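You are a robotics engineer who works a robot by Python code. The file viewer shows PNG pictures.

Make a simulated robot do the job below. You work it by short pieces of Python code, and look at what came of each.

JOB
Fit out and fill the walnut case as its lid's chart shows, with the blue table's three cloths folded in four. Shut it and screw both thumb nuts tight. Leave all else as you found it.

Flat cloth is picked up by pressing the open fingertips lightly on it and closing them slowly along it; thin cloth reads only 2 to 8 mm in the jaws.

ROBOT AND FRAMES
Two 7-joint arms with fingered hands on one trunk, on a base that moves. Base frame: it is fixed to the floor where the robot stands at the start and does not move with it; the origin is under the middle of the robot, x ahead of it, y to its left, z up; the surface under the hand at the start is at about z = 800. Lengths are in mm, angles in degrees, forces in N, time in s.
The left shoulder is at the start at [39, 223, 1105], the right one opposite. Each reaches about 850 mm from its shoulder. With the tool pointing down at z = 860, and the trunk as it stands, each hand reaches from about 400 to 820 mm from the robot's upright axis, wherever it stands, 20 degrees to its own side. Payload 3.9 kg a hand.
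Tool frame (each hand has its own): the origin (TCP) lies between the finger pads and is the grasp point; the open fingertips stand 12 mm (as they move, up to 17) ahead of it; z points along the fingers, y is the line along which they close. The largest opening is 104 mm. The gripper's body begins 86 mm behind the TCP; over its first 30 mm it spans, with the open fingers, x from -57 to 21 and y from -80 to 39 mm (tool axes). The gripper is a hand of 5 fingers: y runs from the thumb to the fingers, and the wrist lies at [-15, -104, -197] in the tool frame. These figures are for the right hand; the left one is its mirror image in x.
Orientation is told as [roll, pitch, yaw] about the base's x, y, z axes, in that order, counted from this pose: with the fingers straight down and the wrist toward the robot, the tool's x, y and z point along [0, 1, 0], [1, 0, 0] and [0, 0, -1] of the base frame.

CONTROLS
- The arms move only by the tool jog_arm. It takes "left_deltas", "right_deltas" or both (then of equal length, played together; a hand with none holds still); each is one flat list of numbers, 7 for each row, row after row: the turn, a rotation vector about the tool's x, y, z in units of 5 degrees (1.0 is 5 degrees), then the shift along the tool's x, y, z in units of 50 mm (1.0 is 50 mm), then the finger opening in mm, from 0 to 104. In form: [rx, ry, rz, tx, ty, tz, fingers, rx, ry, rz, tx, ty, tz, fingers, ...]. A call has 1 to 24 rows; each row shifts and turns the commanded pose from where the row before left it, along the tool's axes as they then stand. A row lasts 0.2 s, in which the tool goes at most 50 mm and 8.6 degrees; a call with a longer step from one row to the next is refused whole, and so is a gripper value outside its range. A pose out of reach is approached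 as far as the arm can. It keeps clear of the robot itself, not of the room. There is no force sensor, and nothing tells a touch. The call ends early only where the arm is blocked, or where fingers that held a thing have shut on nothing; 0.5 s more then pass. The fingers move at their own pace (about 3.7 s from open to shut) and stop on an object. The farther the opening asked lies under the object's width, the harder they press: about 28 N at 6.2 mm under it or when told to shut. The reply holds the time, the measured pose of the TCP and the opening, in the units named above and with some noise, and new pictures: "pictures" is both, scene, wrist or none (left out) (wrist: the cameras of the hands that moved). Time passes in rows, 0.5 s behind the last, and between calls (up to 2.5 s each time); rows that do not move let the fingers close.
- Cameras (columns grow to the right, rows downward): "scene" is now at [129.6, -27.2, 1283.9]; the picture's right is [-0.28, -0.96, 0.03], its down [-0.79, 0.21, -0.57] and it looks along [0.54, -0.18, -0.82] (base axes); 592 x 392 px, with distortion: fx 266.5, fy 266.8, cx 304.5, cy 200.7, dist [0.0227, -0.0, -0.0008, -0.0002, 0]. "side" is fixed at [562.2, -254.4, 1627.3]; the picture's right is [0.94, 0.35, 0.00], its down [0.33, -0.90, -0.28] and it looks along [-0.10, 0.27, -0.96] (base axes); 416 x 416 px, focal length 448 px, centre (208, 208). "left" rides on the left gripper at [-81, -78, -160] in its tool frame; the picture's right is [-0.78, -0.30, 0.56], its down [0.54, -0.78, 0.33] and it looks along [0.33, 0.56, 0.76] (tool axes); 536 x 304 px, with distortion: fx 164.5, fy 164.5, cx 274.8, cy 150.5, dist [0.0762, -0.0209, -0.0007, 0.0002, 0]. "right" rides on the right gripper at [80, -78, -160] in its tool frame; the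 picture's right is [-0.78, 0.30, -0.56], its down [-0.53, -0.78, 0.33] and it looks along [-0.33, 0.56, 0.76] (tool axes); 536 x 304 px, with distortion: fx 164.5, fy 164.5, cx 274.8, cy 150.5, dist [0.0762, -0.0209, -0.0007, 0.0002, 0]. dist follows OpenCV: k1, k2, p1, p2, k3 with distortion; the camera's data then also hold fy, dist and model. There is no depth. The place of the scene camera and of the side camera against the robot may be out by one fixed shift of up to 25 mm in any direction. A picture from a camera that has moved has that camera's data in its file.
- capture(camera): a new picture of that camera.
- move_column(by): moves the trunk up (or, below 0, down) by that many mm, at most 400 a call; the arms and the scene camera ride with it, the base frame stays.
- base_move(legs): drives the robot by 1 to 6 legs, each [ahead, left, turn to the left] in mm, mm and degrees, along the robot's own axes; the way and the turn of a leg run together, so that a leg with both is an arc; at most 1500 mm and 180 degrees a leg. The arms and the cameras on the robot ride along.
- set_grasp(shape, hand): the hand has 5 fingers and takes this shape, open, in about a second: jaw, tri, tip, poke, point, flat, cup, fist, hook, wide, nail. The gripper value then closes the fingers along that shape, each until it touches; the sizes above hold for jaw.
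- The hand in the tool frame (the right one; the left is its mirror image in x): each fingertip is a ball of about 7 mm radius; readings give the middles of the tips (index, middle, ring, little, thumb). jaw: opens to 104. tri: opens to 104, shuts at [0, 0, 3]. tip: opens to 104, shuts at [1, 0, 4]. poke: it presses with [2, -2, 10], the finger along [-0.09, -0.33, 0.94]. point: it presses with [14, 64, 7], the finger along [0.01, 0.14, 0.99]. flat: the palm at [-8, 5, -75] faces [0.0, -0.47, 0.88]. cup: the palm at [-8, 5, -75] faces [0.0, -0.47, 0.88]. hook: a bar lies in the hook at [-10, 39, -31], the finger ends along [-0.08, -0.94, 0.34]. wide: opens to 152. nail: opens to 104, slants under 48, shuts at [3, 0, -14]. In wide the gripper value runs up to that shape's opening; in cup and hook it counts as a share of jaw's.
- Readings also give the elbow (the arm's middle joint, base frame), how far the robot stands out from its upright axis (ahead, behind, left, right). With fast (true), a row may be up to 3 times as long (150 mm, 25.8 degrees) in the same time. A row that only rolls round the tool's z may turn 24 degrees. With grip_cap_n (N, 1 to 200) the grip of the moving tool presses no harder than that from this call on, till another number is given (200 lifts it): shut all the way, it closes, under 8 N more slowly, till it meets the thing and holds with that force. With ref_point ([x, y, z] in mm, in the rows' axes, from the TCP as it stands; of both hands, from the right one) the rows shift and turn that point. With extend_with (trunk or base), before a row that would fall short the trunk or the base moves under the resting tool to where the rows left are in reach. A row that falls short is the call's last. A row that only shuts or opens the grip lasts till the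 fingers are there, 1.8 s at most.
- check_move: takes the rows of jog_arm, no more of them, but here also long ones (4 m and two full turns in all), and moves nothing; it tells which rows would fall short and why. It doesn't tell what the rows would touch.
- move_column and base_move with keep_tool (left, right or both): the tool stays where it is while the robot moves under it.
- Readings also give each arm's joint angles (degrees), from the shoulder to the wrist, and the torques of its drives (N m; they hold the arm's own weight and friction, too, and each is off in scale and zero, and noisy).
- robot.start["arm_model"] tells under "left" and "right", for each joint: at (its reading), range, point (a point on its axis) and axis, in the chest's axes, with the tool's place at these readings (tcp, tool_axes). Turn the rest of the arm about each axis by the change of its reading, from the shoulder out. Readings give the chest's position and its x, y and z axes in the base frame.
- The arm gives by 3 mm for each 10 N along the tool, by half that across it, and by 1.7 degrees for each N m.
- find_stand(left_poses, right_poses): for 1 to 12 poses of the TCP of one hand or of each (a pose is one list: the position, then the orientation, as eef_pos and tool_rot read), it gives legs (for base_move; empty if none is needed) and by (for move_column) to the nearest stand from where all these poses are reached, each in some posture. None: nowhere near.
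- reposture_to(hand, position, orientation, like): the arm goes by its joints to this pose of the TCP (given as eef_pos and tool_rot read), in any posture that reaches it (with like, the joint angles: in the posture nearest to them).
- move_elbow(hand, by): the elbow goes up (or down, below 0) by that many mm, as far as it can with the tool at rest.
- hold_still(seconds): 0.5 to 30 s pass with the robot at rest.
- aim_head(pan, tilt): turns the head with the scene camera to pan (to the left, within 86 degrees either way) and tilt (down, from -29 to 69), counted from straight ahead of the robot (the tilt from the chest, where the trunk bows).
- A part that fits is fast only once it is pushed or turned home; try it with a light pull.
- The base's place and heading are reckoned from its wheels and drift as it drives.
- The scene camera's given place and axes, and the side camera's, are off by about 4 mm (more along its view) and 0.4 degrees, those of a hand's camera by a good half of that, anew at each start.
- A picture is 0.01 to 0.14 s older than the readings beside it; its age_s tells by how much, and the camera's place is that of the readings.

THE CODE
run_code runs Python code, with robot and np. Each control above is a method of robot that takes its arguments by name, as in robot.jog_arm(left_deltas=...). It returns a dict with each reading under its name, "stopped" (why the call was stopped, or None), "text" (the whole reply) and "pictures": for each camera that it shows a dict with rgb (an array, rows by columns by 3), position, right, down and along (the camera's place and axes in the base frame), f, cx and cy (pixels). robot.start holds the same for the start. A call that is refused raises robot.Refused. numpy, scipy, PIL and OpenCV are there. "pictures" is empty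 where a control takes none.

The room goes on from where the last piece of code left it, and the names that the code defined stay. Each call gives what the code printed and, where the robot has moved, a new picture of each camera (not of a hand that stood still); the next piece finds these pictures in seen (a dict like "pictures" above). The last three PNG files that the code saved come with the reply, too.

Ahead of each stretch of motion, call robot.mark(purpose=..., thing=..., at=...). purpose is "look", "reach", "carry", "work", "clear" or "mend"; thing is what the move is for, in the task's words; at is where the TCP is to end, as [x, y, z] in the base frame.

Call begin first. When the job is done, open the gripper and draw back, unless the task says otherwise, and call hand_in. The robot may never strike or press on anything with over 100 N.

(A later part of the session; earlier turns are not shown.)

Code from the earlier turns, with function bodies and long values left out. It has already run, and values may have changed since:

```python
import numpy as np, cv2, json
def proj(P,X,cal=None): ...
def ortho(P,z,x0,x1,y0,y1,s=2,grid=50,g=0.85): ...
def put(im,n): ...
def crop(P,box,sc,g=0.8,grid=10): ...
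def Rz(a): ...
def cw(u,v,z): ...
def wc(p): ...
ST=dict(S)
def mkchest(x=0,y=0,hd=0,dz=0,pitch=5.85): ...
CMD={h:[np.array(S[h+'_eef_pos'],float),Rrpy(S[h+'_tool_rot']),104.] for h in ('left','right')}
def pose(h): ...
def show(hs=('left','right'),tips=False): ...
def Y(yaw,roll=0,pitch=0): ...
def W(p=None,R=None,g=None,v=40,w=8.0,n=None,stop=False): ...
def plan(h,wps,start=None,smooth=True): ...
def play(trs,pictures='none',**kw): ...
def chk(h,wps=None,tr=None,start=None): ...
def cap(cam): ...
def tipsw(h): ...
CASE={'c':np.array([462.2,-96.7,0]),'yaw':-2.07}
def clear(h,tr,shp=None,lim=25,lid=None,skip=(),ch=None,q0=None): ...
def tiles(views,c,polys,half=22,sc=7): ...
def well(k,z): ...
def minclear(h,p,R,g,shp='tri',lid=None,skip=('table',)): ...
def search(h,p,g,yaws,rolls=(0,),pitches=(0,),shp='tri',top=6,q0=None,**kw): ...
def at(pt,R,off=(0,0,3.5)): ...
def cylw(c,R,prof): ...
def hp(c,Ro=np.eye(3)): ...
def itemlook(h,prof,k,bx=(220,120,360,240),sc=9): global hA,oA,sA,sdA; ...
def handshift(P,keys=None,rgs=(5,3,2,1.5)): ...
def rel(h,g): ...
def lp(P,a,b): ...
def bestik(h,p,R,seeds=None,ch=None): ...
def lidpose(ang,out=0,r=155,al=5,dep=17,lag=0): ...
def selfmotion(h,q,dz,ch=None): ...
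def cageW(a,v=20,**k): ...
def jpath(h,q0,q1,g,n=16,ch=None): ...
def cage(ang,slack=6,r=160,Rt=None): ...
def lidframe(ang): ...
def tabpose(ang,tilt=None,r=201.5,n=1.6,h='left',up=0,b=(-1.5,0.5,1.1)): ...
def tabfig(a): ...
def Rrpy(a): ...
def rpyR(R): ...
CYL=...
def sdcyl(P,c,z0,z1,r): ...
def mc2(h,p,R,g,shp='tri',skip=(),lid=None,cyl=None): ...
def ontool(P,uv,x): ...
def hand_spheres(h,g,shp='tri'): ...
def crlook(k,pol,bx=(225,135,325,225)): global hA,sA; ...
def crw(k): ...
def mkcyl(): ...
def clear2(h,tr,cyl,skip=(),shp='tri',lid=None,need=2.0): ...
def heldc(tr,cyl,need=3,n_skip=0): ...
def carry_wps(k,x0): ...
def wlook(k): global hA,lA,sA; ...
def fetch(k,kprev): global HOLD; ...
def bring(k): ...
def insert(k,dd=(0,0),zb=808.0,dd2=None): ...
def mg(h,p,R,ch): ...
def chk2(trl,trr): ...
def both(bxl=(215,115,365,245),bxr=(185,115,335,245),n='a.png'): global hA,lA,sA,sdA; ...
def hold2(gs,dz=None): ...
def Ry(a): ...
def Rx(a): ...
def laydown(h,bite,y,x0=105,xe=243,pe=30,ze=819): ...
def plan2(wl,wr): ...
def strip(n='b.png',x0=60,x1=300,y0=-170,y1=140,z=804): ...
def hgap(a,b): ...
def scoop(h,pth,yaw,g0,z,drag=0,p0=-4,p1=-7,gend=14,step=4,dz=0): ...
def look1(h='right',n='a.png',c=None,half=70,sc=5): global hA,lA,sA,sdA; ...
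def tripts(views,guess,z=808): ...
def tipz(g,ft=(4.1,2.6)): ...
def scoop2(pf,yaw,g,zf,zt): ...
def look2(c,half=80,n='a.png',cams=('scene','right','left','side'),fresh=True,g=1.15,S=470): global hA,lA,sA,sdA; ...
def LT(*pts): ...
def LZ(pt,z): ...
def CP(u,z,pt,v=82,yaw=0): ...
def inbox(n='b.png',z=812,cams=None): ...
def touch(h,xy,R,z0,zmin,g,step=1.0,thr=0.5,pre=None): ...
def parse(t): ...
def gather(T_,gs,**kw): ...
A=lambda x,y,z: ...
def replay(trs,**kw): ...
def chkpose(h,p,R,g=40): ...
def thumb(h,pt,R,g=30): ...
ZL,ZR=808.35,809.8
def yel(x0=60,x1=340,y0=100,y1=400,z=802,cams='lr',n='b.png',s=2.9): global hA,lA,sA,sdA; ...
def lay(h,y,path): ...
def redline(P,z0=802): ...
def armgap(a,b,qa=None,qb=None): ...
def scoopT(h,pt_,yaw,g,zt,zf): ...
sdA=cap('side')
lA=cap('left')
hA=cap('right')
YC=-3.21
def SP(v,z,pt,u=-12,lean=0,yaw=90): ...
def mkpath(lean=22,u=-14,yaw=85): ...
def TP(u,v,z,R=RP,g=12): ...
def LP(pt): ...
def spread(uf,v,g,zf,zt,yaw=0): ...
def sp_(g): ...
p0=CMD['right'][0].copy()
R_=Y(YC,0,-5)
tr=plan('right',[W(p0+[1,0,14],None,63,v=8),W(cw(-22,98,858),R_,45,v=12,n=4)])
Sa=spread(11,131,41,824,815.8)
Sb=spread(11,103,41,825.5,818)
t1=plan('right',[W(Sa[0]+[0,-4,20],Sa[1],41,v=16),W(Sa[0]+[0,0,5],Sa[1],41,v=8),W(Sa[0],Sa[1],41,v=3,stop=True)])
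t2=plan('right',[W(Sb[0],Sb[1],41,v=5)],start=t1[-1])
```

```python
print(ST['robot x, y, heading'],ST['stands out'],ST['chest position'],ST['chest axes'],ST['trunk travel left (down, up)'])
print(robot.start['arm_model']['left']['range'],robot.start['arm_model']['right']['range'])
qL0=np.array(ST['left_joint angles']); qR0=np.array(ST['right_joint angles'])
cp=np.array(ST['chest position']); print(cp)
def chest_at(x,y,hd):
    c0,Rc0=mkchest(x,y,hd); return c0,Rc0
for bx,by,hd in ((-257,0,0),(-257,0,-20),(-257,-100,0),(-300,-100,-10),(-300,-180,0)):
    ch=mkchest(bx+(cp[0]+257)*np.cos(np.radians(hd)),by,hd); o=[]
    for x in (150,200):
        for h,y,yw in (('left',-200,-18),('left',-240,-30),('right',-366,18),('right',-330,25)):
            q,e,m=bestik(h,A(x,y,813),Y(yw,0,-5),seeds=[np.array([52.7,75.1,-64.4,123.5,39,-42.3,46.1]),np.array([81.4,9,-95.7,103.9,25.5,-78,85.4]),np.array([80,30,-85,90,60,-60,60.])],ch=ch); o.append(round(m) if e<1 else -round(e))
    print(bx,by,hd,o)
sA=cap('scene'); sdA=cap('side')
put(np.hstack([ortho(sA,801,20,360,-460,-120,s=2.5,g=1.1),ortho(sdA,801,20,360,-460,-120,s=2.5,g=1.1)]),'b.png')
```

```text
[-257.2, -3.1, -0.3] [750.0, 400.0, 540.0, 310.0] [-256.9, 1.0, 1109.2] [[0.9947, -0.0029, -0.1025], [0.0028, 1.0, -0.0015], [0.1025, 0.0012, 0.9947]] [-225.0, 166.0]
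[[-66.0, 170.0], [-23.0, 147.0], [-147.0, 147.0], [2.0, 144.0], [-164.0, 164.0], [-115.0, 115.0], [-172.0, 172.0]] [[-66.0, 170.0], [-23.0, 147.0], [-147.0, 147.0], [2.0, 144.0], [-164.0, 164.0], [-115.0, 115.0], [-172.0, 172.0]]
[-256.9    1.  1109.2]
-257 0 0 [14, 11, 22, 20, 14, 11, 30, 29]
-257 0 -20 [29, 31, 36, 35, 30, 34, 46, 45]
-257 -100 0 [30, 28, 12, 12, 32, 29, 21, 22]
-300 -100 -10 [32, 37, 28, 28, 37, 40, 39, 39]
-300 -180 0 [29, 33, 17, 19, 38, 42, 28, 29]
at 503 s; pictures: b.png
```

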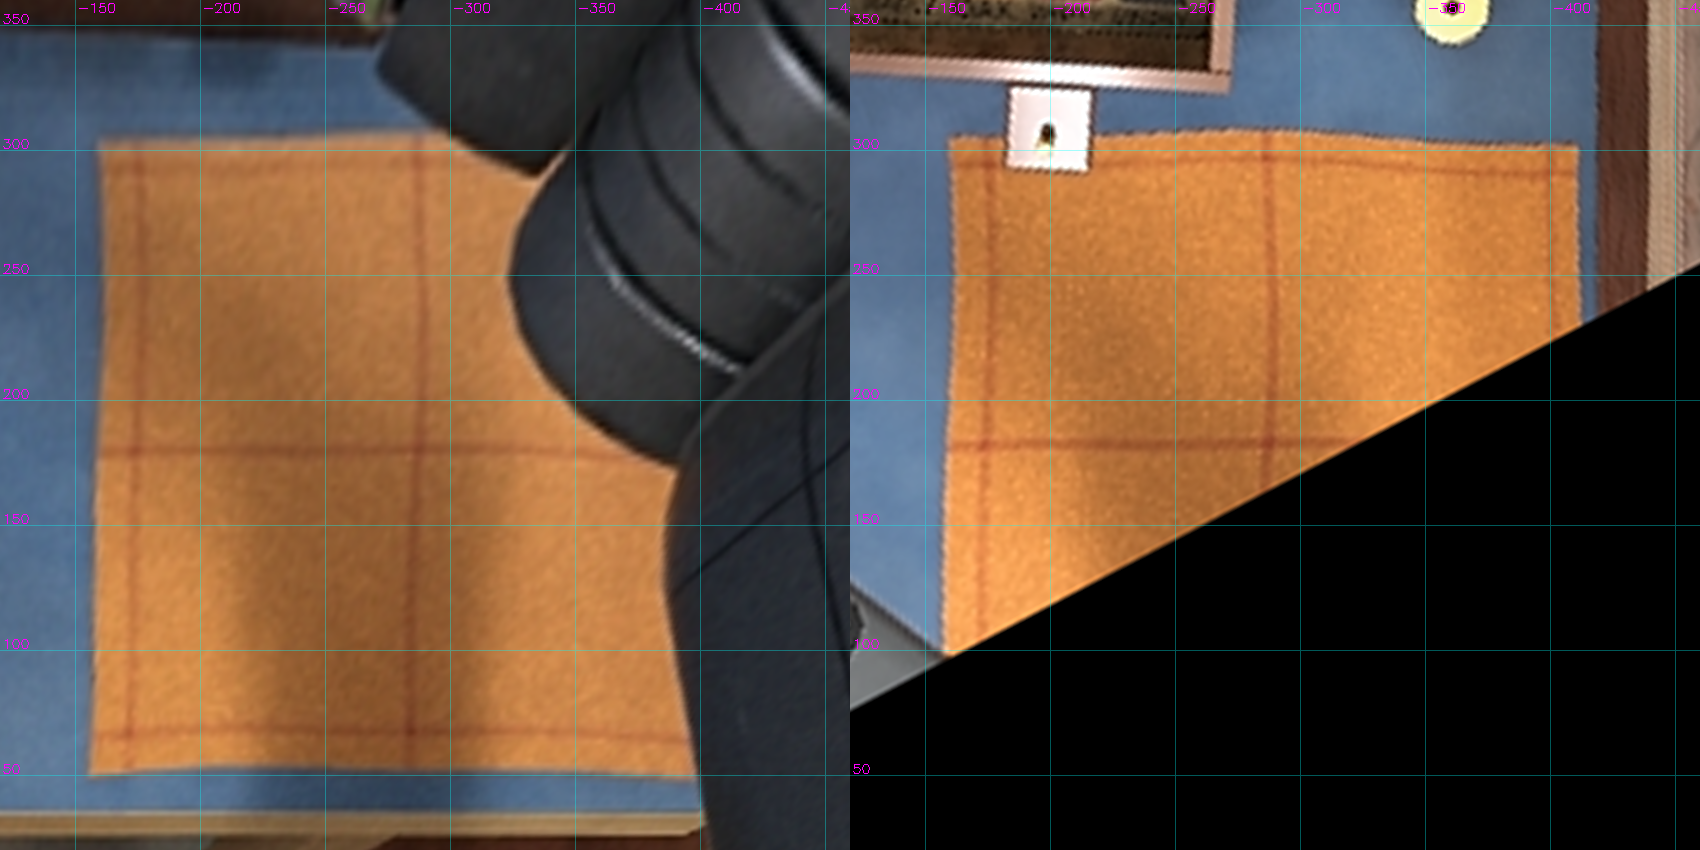

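```python
p0=CMD['right'][0].copy()
tr=plan('right',[W(p0+[2,0,16],None,41,v=8),W(cw(-12,85,900),Y(YC,0,-8),40,v=25),W(cw(-70,10,945),Y(5,0,-10),40,v=35)]); clear2('right',tr,CYL,need=3)
robot.mark(purpose='clear',thing='yellow cloth',at=[float(x) for x in tr[-1][0].round()])
r=play({'right':tr})
look2(cw(-15,80,820),half=95); inbox('c.png',z=820,cams=(sdA,hA))
Rl=Y(-20,0,-12); Rr=Y(16,0,-12)
for h,y,R_ in (('left',-170,Rl),('left',-205,Y(-20,0,-1))):
    print(chk(h,[W(A(215,0,900),R_,40),W(thumb(h,(182,y,808),R_,40),R_,40)])[:500])
```

```text
{'front': (7.4, 'thumb', 0.0), 'studL': (13.8, 'thumb', 0.0)}
every row is in reach
left fingertips at the last pose, as now bent (base frame): [[224.0, -195.0, 817.0], [230.0, -178.0, 817.0], [197.0, -149.0, 869.0], [199.0, -137.0, 876.0], [186.0, -172.0, 809.0]]
every row is in reach
left fingertips at the last pose, as now bent (base frame): [[225.0, -230.0, 808.0], [231.0, -214.0, 808.0], [208.0, -188.0, 866.0], [211.0, -177.0, 873.0], [186.0, -207.0, 808.0]]
at 505 s; pictures: scene, right, side, a.png, c.png
```

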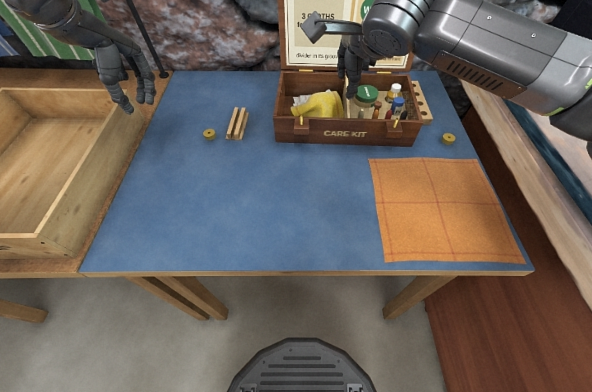

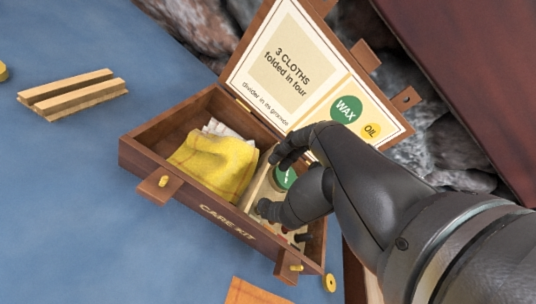

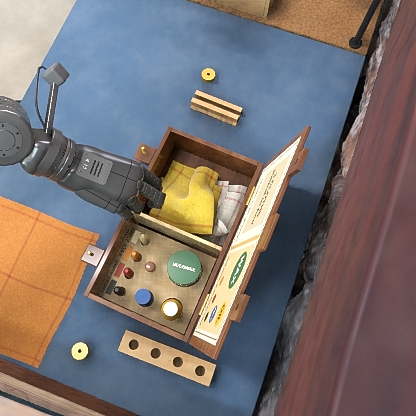

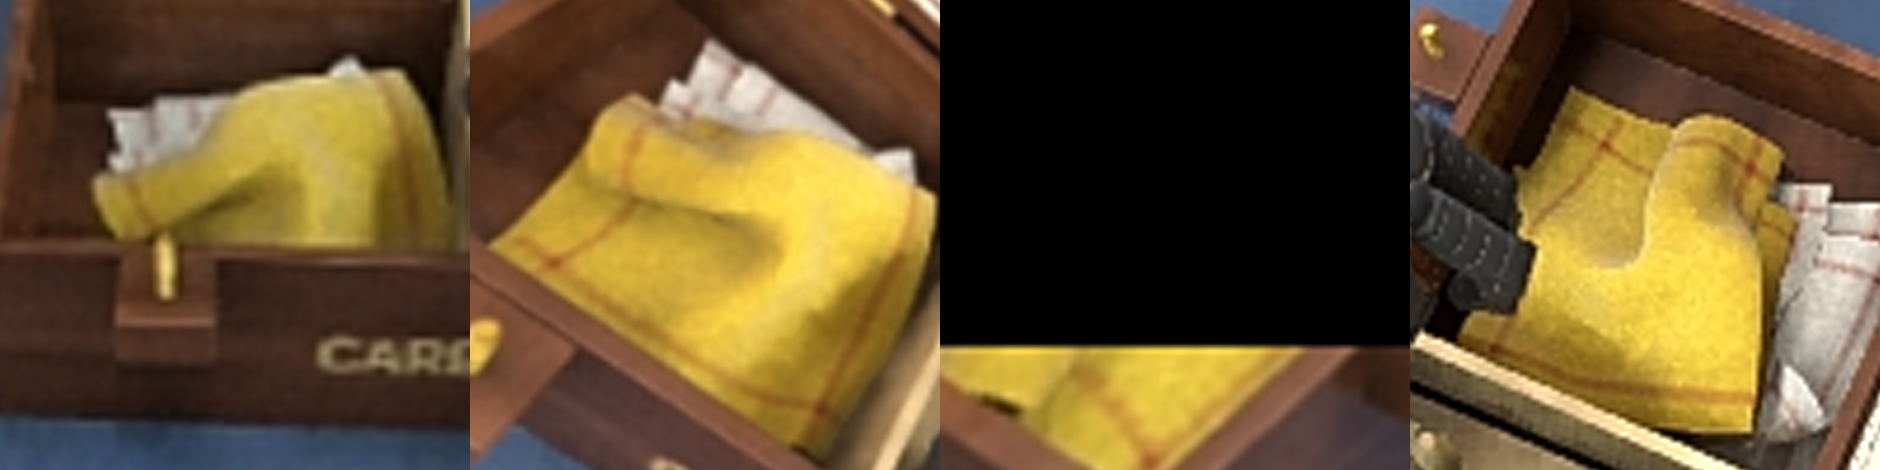

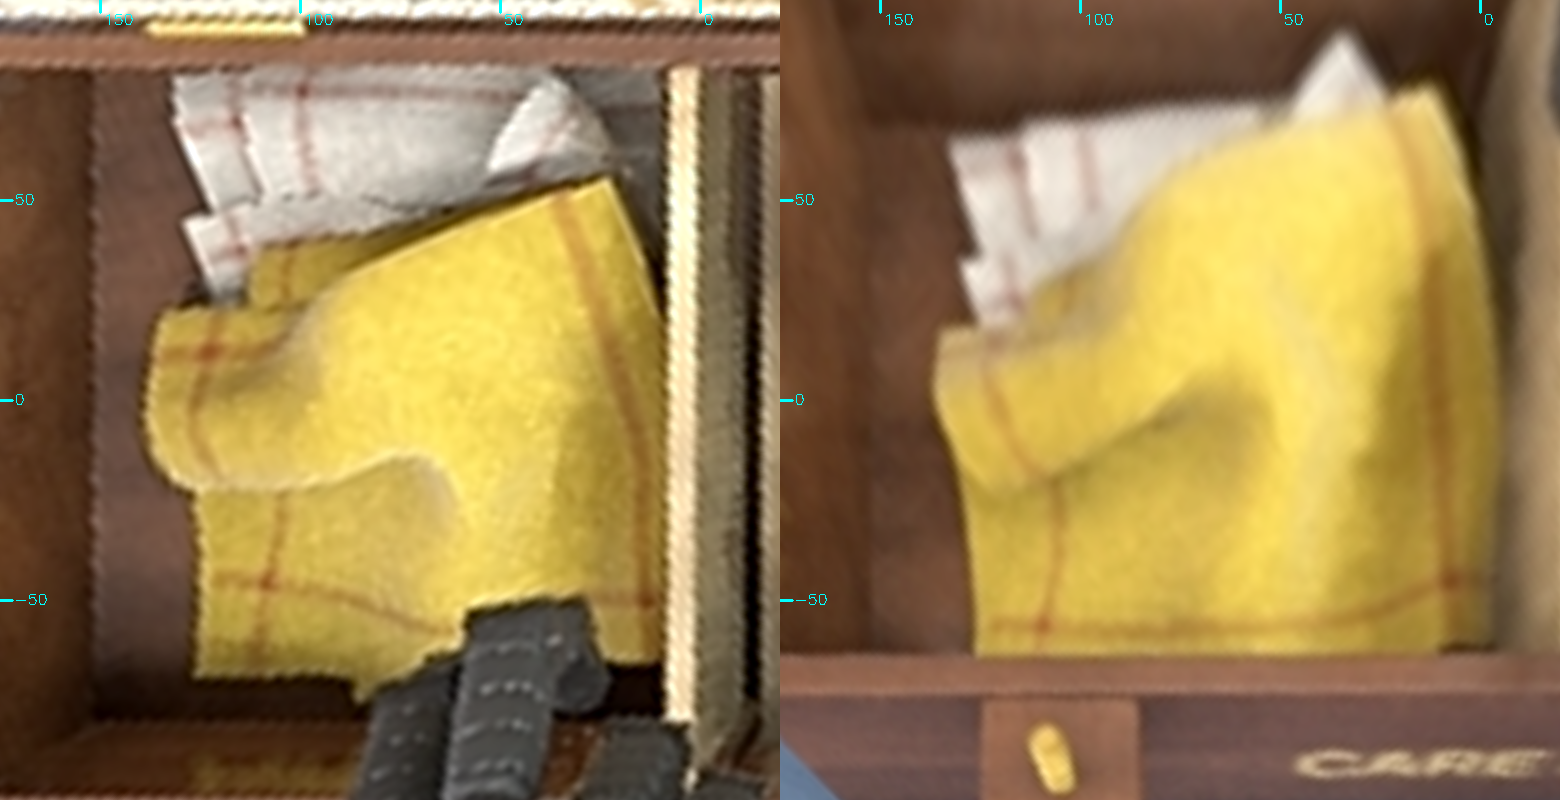

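```python
put(np.hstack([crop(sdA,(148,150,238,240),9,1.15),cv2.resize(crop(hA,(160,115,270,215),8,1.15),(891,810))]),'a.png')
def stereo(P1,P2,us,vs,zs,win=7,st=1.0):
    """plane sweep over case-frame cells; returns best z and score"""
    def lab(P): 
        x=P['rgb'].astype(np.float32); return cv2.GaussianBlur(np.dstack([x[...,0]/(x[...,1]+8),x.mean(2)/255]),(0,0),0.5)
    L1,L2=lab(P1),lab(P2); UU,VV=np.meshgrid(us,vs,indexing='ij'); S=[]
    for z in zs:
        pts=cw(0,0,z)+np.stack([UU.ravel(),VV.ravel(),0*UU.ravel()],1)@Rz(CASE['yaw']).T; I=[]
        for P,L in ((P1,L1),(P2,L2)):
            uv=proj(P,pts).reshape(UU.shape+(2,)).astype(np.float32)-0.5; I.append(cv2.remap(L,uv[...,0],uv[...,1],cv2.INTER_LINEAR)[...,0])
        bl=lambda a:cv2.GaussianBlur(a,(0,0),win)
        a,b=I[0]-bl(I[0]),I[1]-bl(I[1]); S.append(bl(a*b)/np.sqrt(bl(a*a)*bl(b*b)+1e-12))
    S=np.array(S); return np.array(zs)[S.argmax(0)],S.max(0)
us=np.arange(70,-80,-1.); vs=np.arange(150,-5,-1.); Z,Sc=stereo(sdA,hA,us,vs,np.arange(806,866,1.),win=5)
for u in (40,20,0,-20,-40,-50,-55):
    i=int(70-u); print(u,[(int(v),int(Z[i,int(150-v)])) for v in range(5,140,10) if Sc[i,int(150-v)]>0.75])
```

```text
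40 [(25, 846), (65, 835), (105, 809), (115, 808), (125, 808), (135, 808)]
20 [(15, 844), (25, 844), (35, 845)]
0 [(15, 835), (25, 835), (135, 828)]
-20 [(5, 830), (15, 830), (45, 847), (65, 848)]
-40 [(95, 808), (105, 806), (115, 806), (125, 806), (135, 807)]
-50 []
-55 [(95, 840)]
at 505 s; pictures: a.png
```

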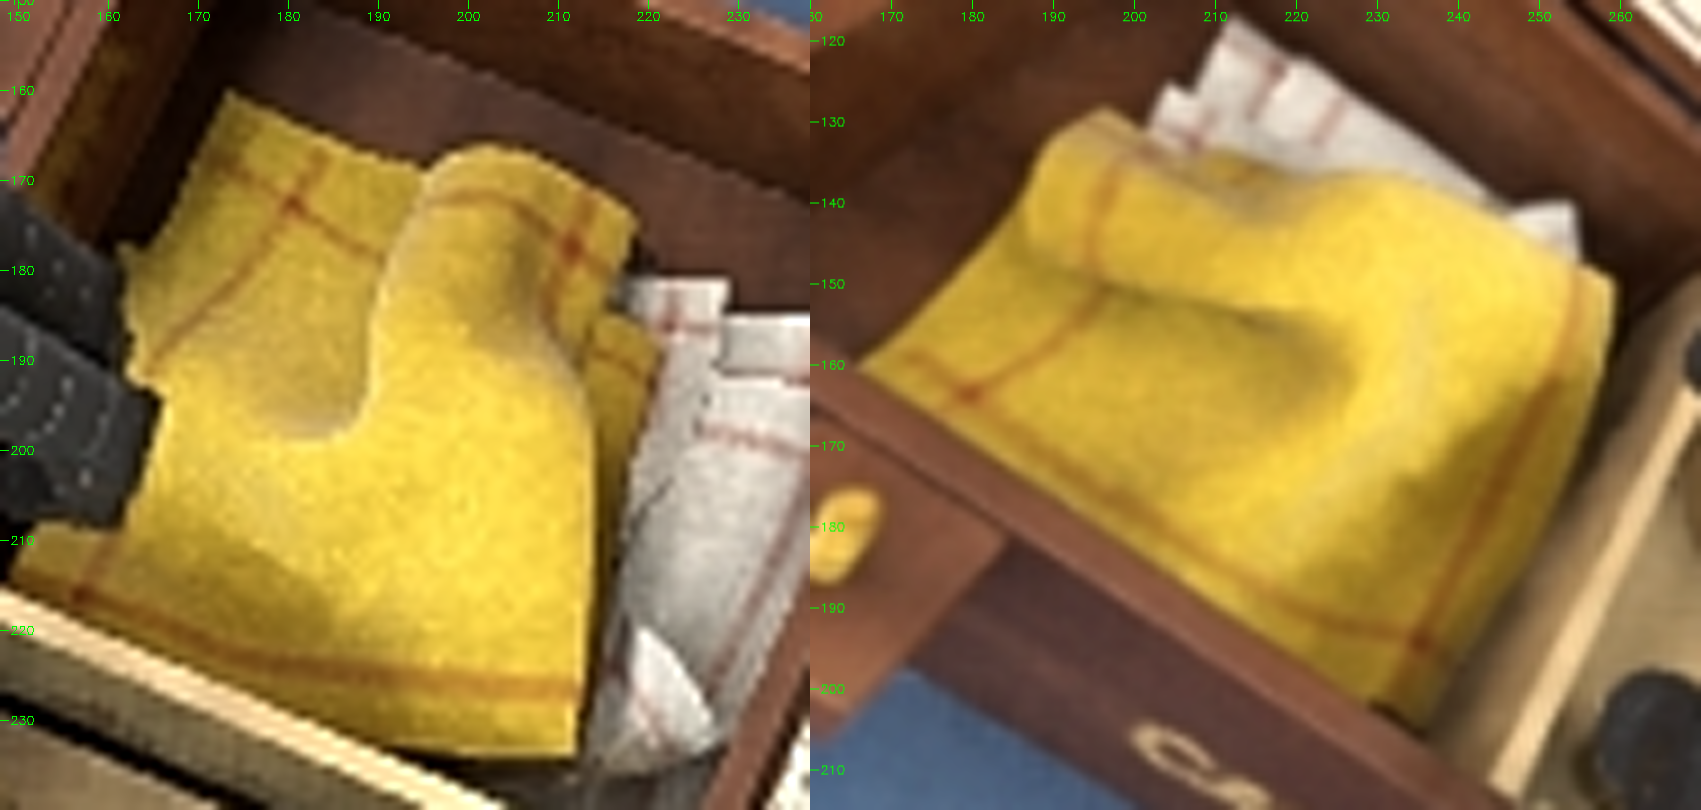

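```python
Rl=Y(-20,0,-12); Rr=Y(16,0,-12)
pl=thumb('left',(181,-170,ZL),Rl,40); pr=thumb('right',(180,-334,ZR),Rr,40); print(pl,pr)
wr=[W(A(290,-250,935),Y(10,0,-10),40,v=40),W(pr+[10,5,45],Rr,40,v=35),W(pr+[0,0,8],Rr,40,v=14)]
wl=[W(A(235,60,925),Y(-15,0,-5),40,v=36),W(pl+[5,25,45],Rl,40,v=36),W(pl+[0,0,8],Rl,40,v=14)]
tl=plan('left',wl); tr=plan('right',wr); print(len(tl),len(tr))
qa=np.array(ST['left_joint angles']); qb=np.array(ST['right_joint angles'])
g_=[armgap(tl[min(i,len(tl)-1)],tr[min(i,len(tr)-1)],qa,qb)[0] for i in range(max(len(tl),len(tr)))]; print(g_)
clear('left',tl); clear('right',tr); a_,b_=chk('left',tr=tl),chk('right',tr=tr); print(a_[:200],b_[:200])
```

```text
[ 206.  -179.1  816.9] [ 205.6 -326.7  818.3]
18 13
[191, 193, 196, 199, 202, 200, 194, 188, 180, 160, 133, 104, 73, 45, 30, 20, 12, 9]
ik err 0.0 margin 20 end q [ 77.  -3. -92.  93.  23. -80.  81.] {'table': (9.2, 'thumb', 17)}
ik err 0.0 margin 23 end q [ 68.  83. -82. 120.  44. -32.  44.] {'table': (10.6, 'thumb', 12)}
every row is in reach
left fingertips at the last pose, as now bent (base frame): [[223.0, -195.0, 826.0], [229.0, -178.0, 826.0], [196.0, -149.0, 877.0], [198.0, -137.0, 884.0], [185.0, -172.0, 817.0 every row is in reach
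right fingertips at the last pose, as now bent (base frame): [[229.0, -311.0, 828.0], [234.0, -328.0, 828.0], [193.0, -356.0, 880.0], [195.0, -367.0, 885.0], [179.0, -334.0, 818.
at 505 s; pictures: scene, side
```

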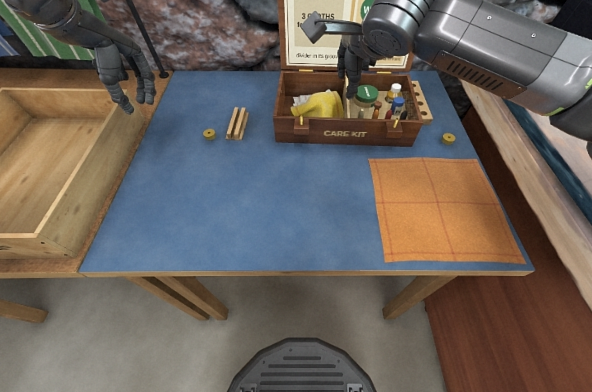

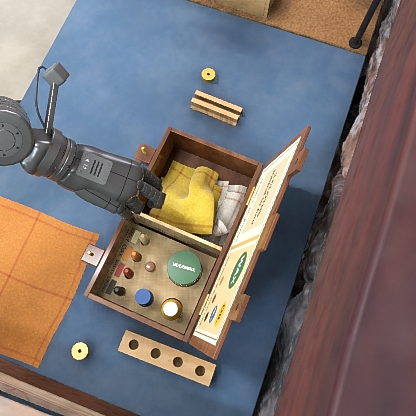

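```python
Rl=Y(-27,0,-12); Rr=Y(23,0,-12)
pl=thumb('left',(181,-169,ZL),Rl,40); pr=thumb('right',(180,-336,ZR),Rr,40); print(pl,pr)
wr=[W(A(290,-250,935),Y(12,0,-10),40,v=40),W(pr+[10,5,45],Rr,40,v=35),W(pr+[0,0,8],Rr,40,v=14)]
wl=[W(A(235,60,925),Y(-18,0,-5),40,v=40),W(pl+[5,25,45],Rl,40,v=40),W(pl+[0,0,8],Rl,40,v=14)]
tl=plan('left',wl); tr=plan('right',wr); print(len(tl),len(tr))
g_=[armgap(tl[min(i,len(tl)-1)],tr[min(i,len(tr)-1)],qa,qb)[0] for i in range(max(len(tl),len(tr)))]; print(g_)
clear('left',tl); clear('right',tr); a_,b_=chk('left',tr=tl),chk('right',tr=tr); assert 'every row' in a_ and 'every row' in b_ and min(g_)>22
robot.mark(purpose='reach',thing='orange cloth: its middle line',at=[float(x) for x in pr.round()])
r=play({'left':tl,'right':tr}); show()
yel(40,330,-430,-140,801,'lr',n='b.png',s=2.8)
```

```text
[ 204.7 -181.1  816.9] [ 204.5 -325.6  818.3]
17 13
[190, 192, 194, 196, 199, 197, 191, 186, 179, 159, 129, 99, 74, 60, 50, 43, 40]
ik err 0.0 margin 23 end q [ 76.  -0. -90.  94.  24. -75.  73.] {'table': (9.2, 'thumb', 16)}
ik err 0.0 margin 26 end q [ 69.  84. -83. 118.  58. -27.  26.] {'table': (10.6, 'thumb', 12)}
left t 509.8 [203.6, -180.6, 824.5] [0.0, -12.0, -27.1] gap 39.9 | cmd [ 204.7 -181.1  824.9] [  0. -12. -27.] 40.0 | q [70.4, 0.1, -84.6, 95.3, 20.1, -76.6, 68.2] elbow [78.0, 202.0, 968.0]
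right t 509.8 [203.9, -325.6, 826.3] [0.2, -12.0, 22.8] gap 39.9 | cmd [ 204.5 -325.6  826.3] [  0. -12.  23.] 40.0 | q [66.9, 83.6, -80.3, 118.1, 57.2, -28.1, 27.1] elbow [-171.0, -547.0, 1082.0]
at 510 s; pictures: scene, right, left, side, b.png
```

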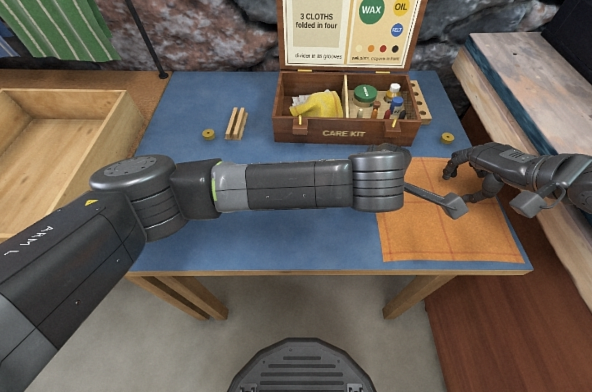

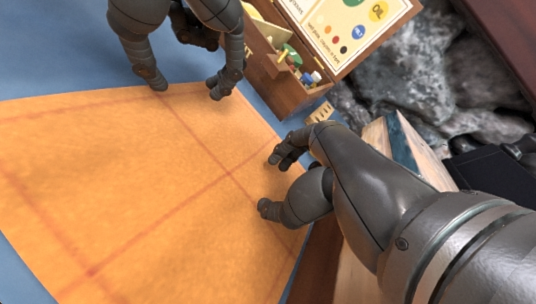

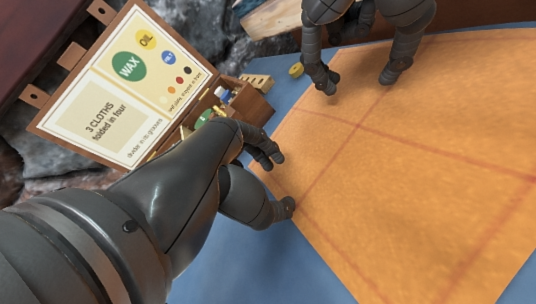

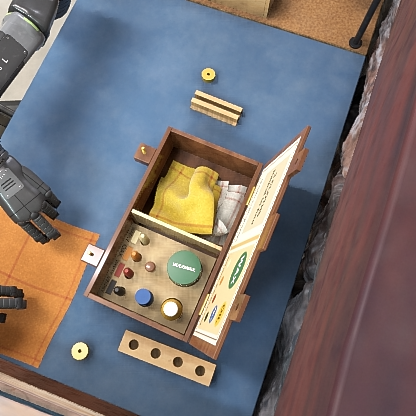

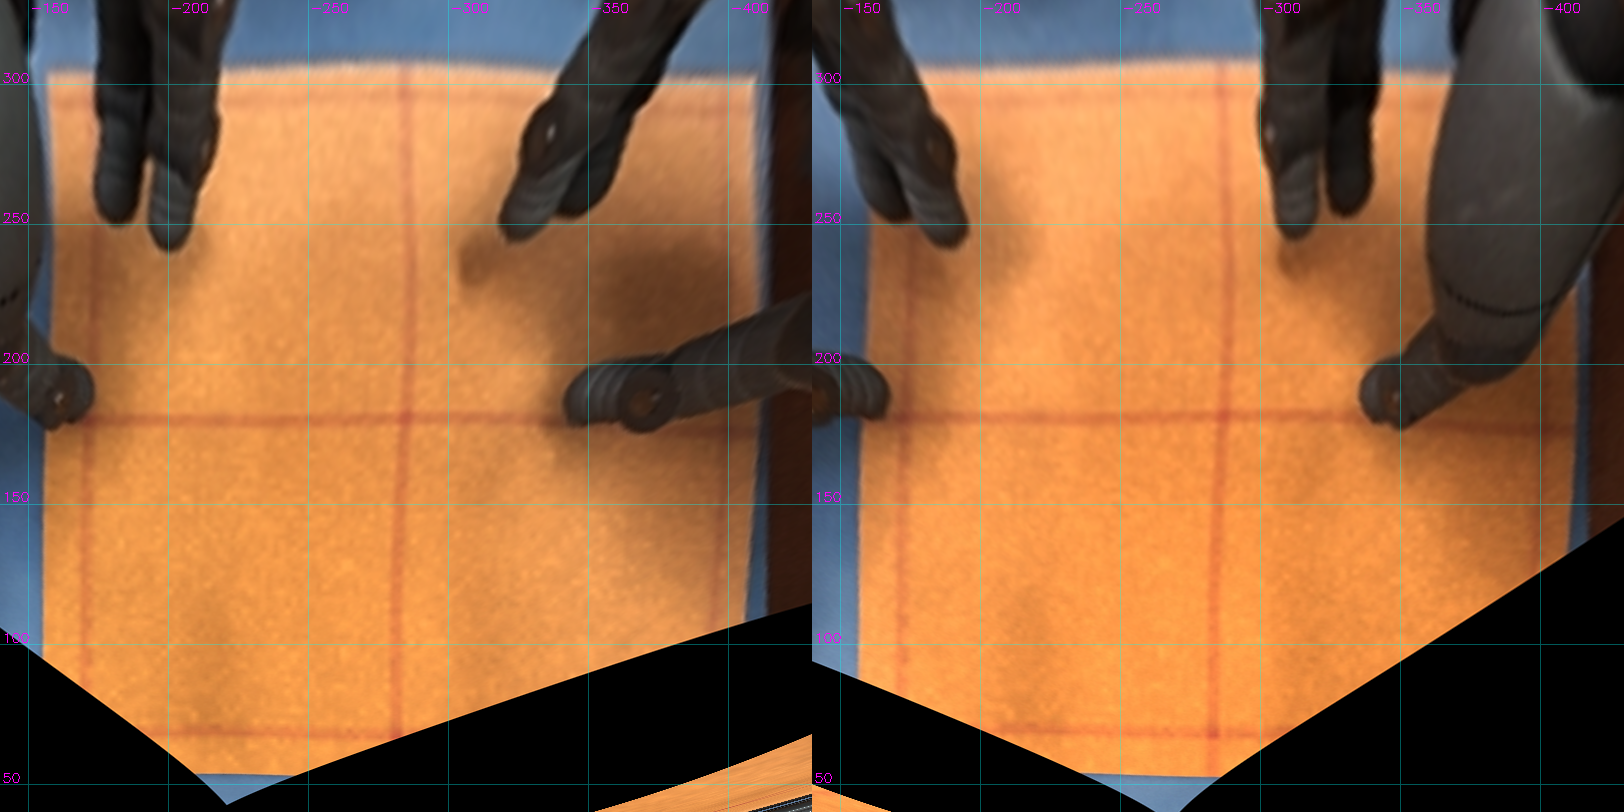

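```python
pl=thumb('left',(172,-168,ZL),Rl,40); pr=thumb('right',(170,-336,ZR),Rr,40)
robot.mark(purpose='work',thing='orange cloth: raise a ruck along the middle line',at=[float(x) for x in (pr+[30,0,0]).round()])
tl,tr=plan2([W(pl+[0,0,3],Rl,40,v=8),W(pl+[0,0,-1.5],Rl,40,v=3,stop=True)],[W(pr+[0,0,3],Rr,40,v=8),W(pr+[0,0,-1.5],Rr,40,v=3,stop=True)]); r=play({'left':tl,'right':tr})
for h in ('left','right'): print(h,pose(h)[0]-CMD[h][0],tipsw(h)[[0,1,4]].round(1).tolist())
tl,tr=plan2([W(pl+[20,0,-1.5],Rl,40,v=5)],[W(pr+[20,0,-1.5],Rr,40,v=5)]); r=play({'left':tl,'right':tr})
for h in ('left','right'): print(h,pose(h)[0]-CMD[h][0],tipsw(h)[[0,1,4]].round(1).tolist())
yel(40,330,-430,-140,801,'lr',n='b.png',s=2.8)
```

```text
left [-2.  -0.2  2.4] [[213.7, -201.3, 819.7], [222.6, -184.8, 819.2], [171.4, -168.8, 809.3]]
right [-0.6  0.1  1.8] [[215.7, -307.5, 820.9], [222.0, -323.2, 819.7], [169.8, -337.5, 809.8]]
left [-2.5  0.2  2.2] [[233.3, -200.8, 819.5], [242.2, -184.4, 818.9], [191.2, -168.0, 808.7]]
right [-1.   0.2  0.6] [[235.3, -307.4, 819.7], [241.6, -323.1, 818.4], [192.1, -334.2, 810.9]]
at 513 s; pictures: scene, right, left, side, b.png
```

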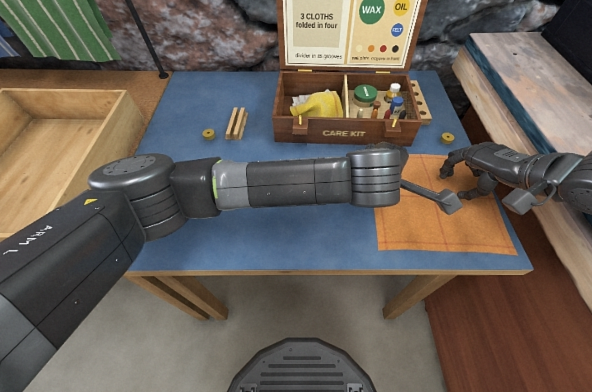

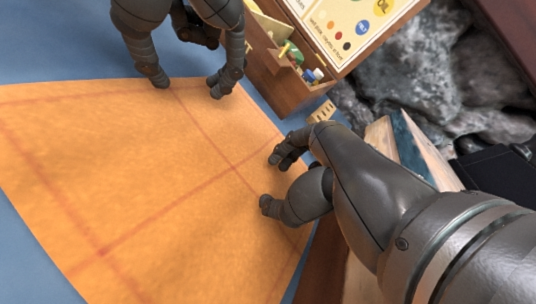

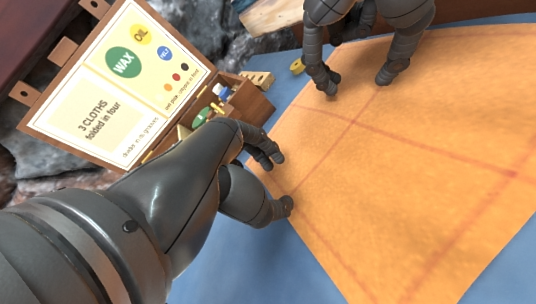

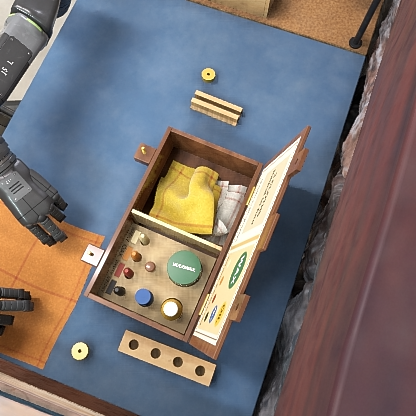

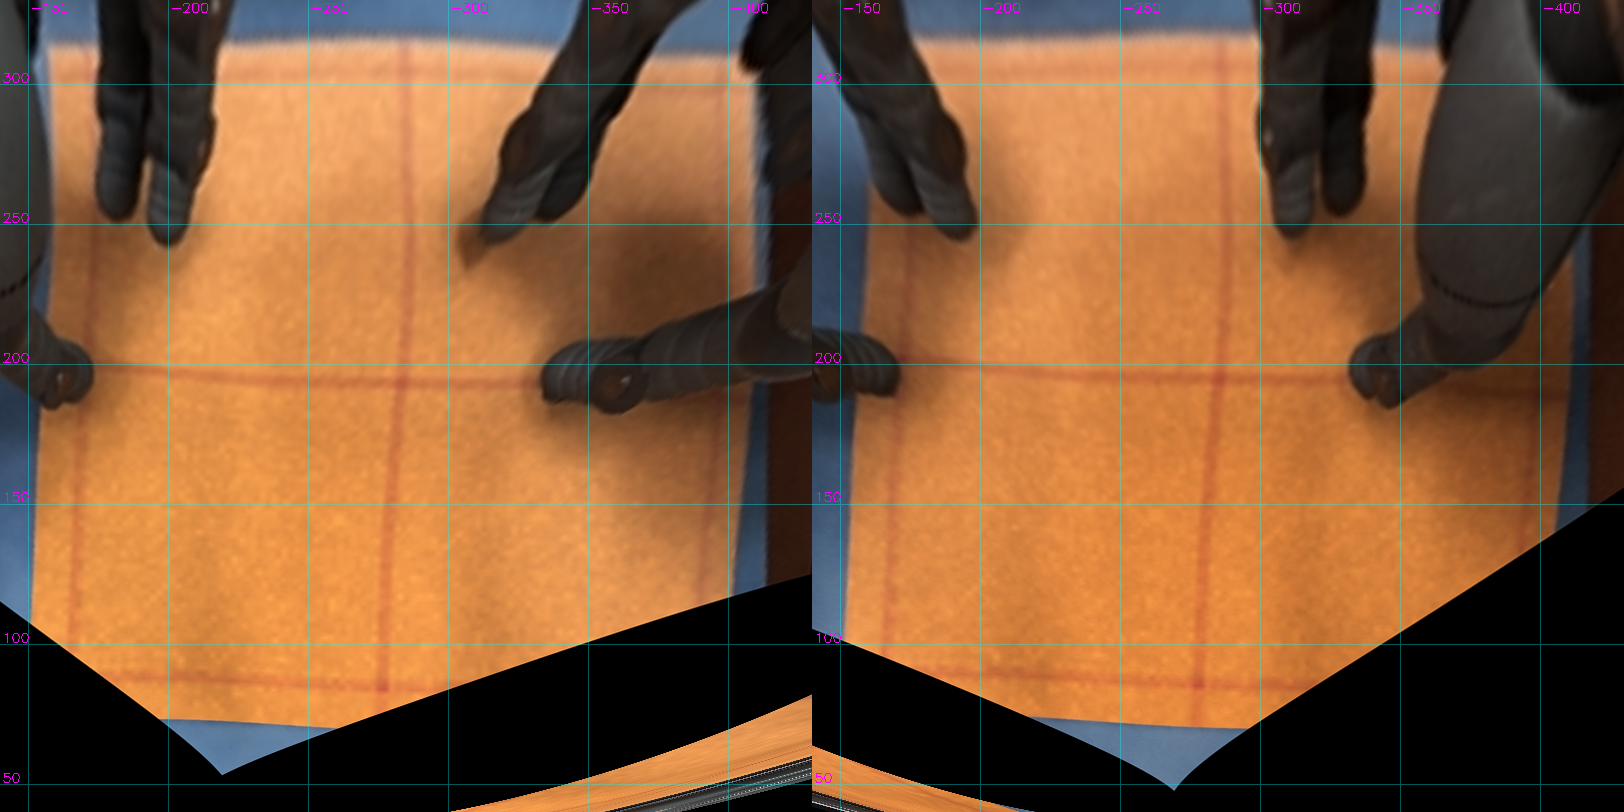

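```python
Rl=Y(-22,0,-0.9); Rr=Y(21,0,-0.2)
pl=thumb('left',(192,-168,ZL),Rl,44); pr=thumb('right',(191,-336,ZR),Rr,44)
print(armgap((pl,Rl,44),(pr,Rr,44),np.array(ST['left_joint angles']),np.array(ST['right_joint angles'])))
tl,tr=plan2([W(pl+[0,0,-0.9],Rl,44,n=3,stop=True)],[W(pr+[0,0,-1.5],Rr,44,n=3,stop=True)]); 
assert armgap(tl[-1],tr[-1],np.array(ST['left_joint angles']),np.array(ST['right_joint angles']))[0]>18
r=play({'left':tl,'right':tr})
for h in ('left','right'): print(h,pose(h)[0]-CMD[h][0],tipsw(h)[[0,1,4]].round(1).tolist())
tl,tr=plan2([W(pl+[18,0,-0.9],Rl,44,v=5)],[W(pr+[18,0,-1.5],Rr,44,v=5)]); r=play({'left':tl,'right':tr})
for h in ('left','right'): print(h,pose(h)[0]-CMD[h][0],tipsw(h)[[0,1,4]].round(1).tolist())
yel(40,330,-430,-140,801,'lr',n='b.png',s=2.8)
```

```text
(1, 'cam', 'cam')
Traceback (most recent call last):
  File "code243", line 5, in <module>
    assert armgap(tl[-1],tr[-1],np.array(ST['left_joint angles']),np.array(ST['right_joint angles']))[0]>18
           ^^^^^^^^^^^^^^^^^^^^^^^^^^^^^^^^^^^^^^^^^^^^^^^^^^^^^^^^^^^^^^^^^^^^^^^^^^^^^^^^^^^^^^^^^^^^^^^^
AssertionError
at 513 s; pictures: none, as the robot has not moved
```

```python
Rl=Y(-30,0,-0.9); Rr=Y(28,0,-0.2)
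pl=thumb('left',(192,-168,ZL),Rl,44); pr=thumb('right',(191,-336,ZR),Rr,44)
tl,tr=plan2([W(pl+[0,0,-0.9],Rl,44,n=3,stop=True)],[W(pr+[0,0,-1.5],Rr,44,n=3,stop=True)]); 
g_=armgap(tl[-1],tr[-1],np.array(ST['left_joint angles']),np.array(ST['right_joint angles'])); print(g_); assert g_[0]>18
r=play({'left':tl,'right':tr})
for h in ('left','right'): print(h,pose(h)[0]-CMD[h][0],tipsw(h)[[0,1,4]].round(1).tolist())
tl,tr=plan2([W(pl+[18,0,-0.9],Rl,44,v=5)],[W(pr+[18,0,-1.5],Rr,44,v=5)]); r=play({'left':tl,'right':tr})
for h in ('left','right'): print(h,pose(h)[0]-CMD[h][0],tipsw(h)[[0,1,4]].round(1).tolist())
yel(40,330,-430,-140,801,'lr',n='b.png',s=2.8)
```

```text
(24, 'cam', 'cam')
left [-1.4 -0.2  1.3] [[236.8, -206.2, 808.5], [245.5, -189.4, 808.1], [190.0, -168.4, 808.0]]
right [0.2 0.  1.4] [[238.9, -301.3, 808.2], [247.6, -315.1, 808.7], [189.3, -335.6, 809.6]]
left [-2.9 -0.4  1.4] [[254.5, -205.4, 807.3], [262.0, -189.6, 808.1], [205.7, -168.2, 809.3]]
right [-0.4  0.3  1.4] [[249.3, -305.1, 808.9], [258.6, -319.1, 809.6], [215.4, -331.3, 810.0]]
at 517 s; pictures: scene, right, left, side, b.png
```

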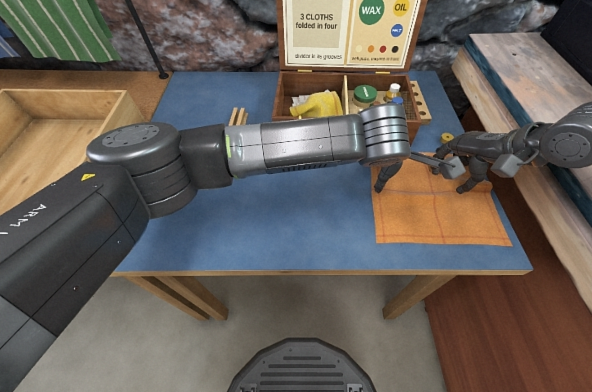

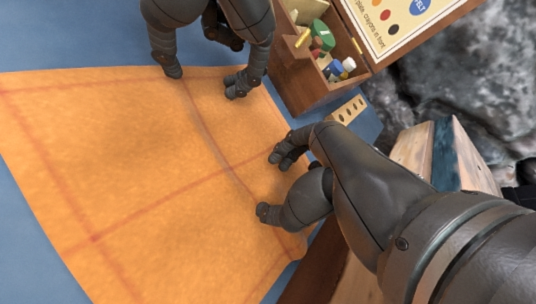

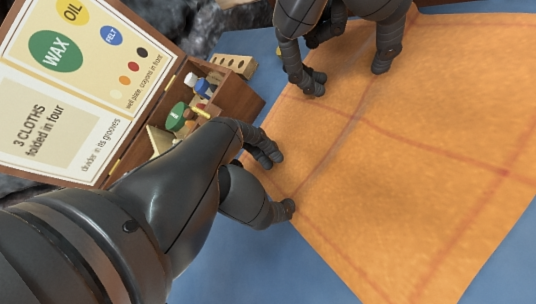

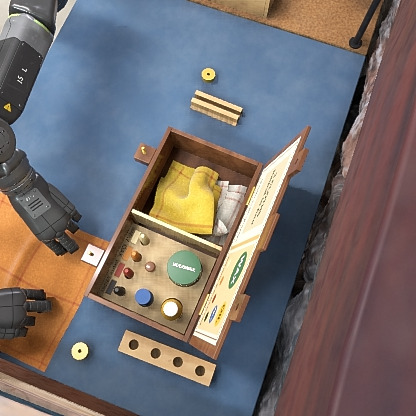

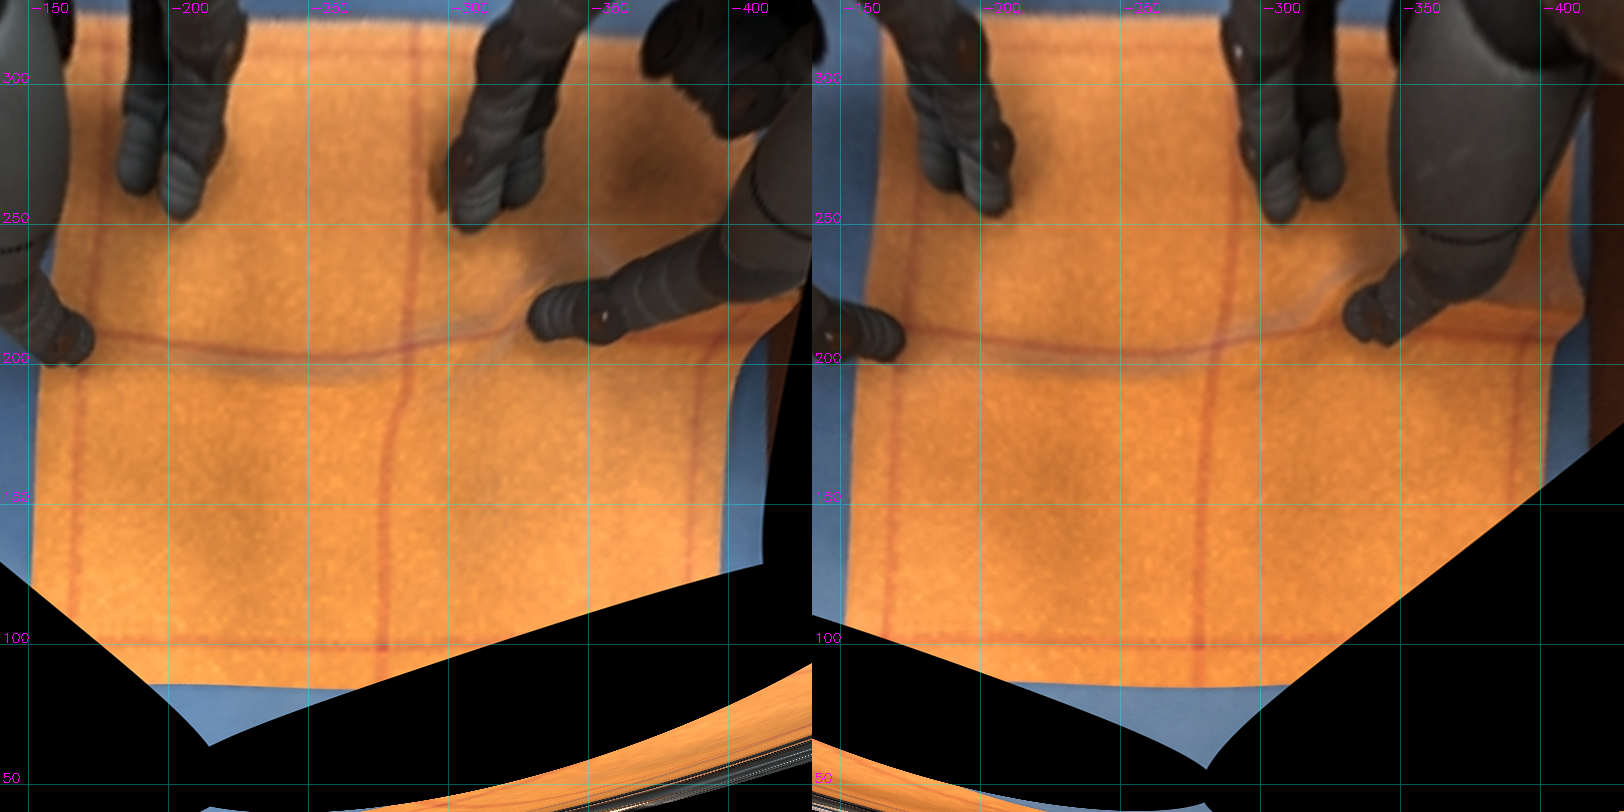

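```python
show(tips=True)
put(np.hstack([crop(lA,(255,0,435,225),4,1.2),crop(hA,(150,50,330,275),4,1.2)]),'a.png')
look2((215,-350,806),half=70,n='c.png',fresh=False)
```

```text
left t 516.4 [232.9, -183.3, 812.1] [0.0, -0.6, -30.0] gap 44.5 | cmd [ 235.8 -182.9  810.7] [ -0.   -0.9 -30. ] 44.0 | q [78.0, -3.3, -86.5, 80.2, 40.6, -69.4, 58.4] elbow [91.0, 183.0, 1009.0]
   tips [[-8.3, 29.7, 5.1], [9.1, 28.3, 4.3], [24.7, -7.4, -54.7], [35.8, -7.8, -62.1], [-0.5, -31.1, 2.5]] torques [14.95, -0.16, 5.31, 1.37, -0.94, 0.28, -0.03]
right t 516.4 [234.9, -321.7, 812.6] [0.2, -0.1, 28.1] gap 31.8 | cmd [ 235.3 -322.   811.2] [ 0.  -0.2 28. ] 44.0 | q [75.9, 72.3, -83.6, 105.5, 76.2, -42.7, 7.8] elbow [-109.0, -530.0, 1069.0]
   tips [[7.8, 20.5, 3.8], [-8.9, 22.1, 3.0], [-24.7, -6.8, -60.6], [-35.8, -6.8, -66.2], [0.7, -21.7, 2.6]] torques [9.32, 5.05, 8.27, 0.38, -0.24, 0.49, -0.11]
at 517 s; pictures: a.png, c.png
```

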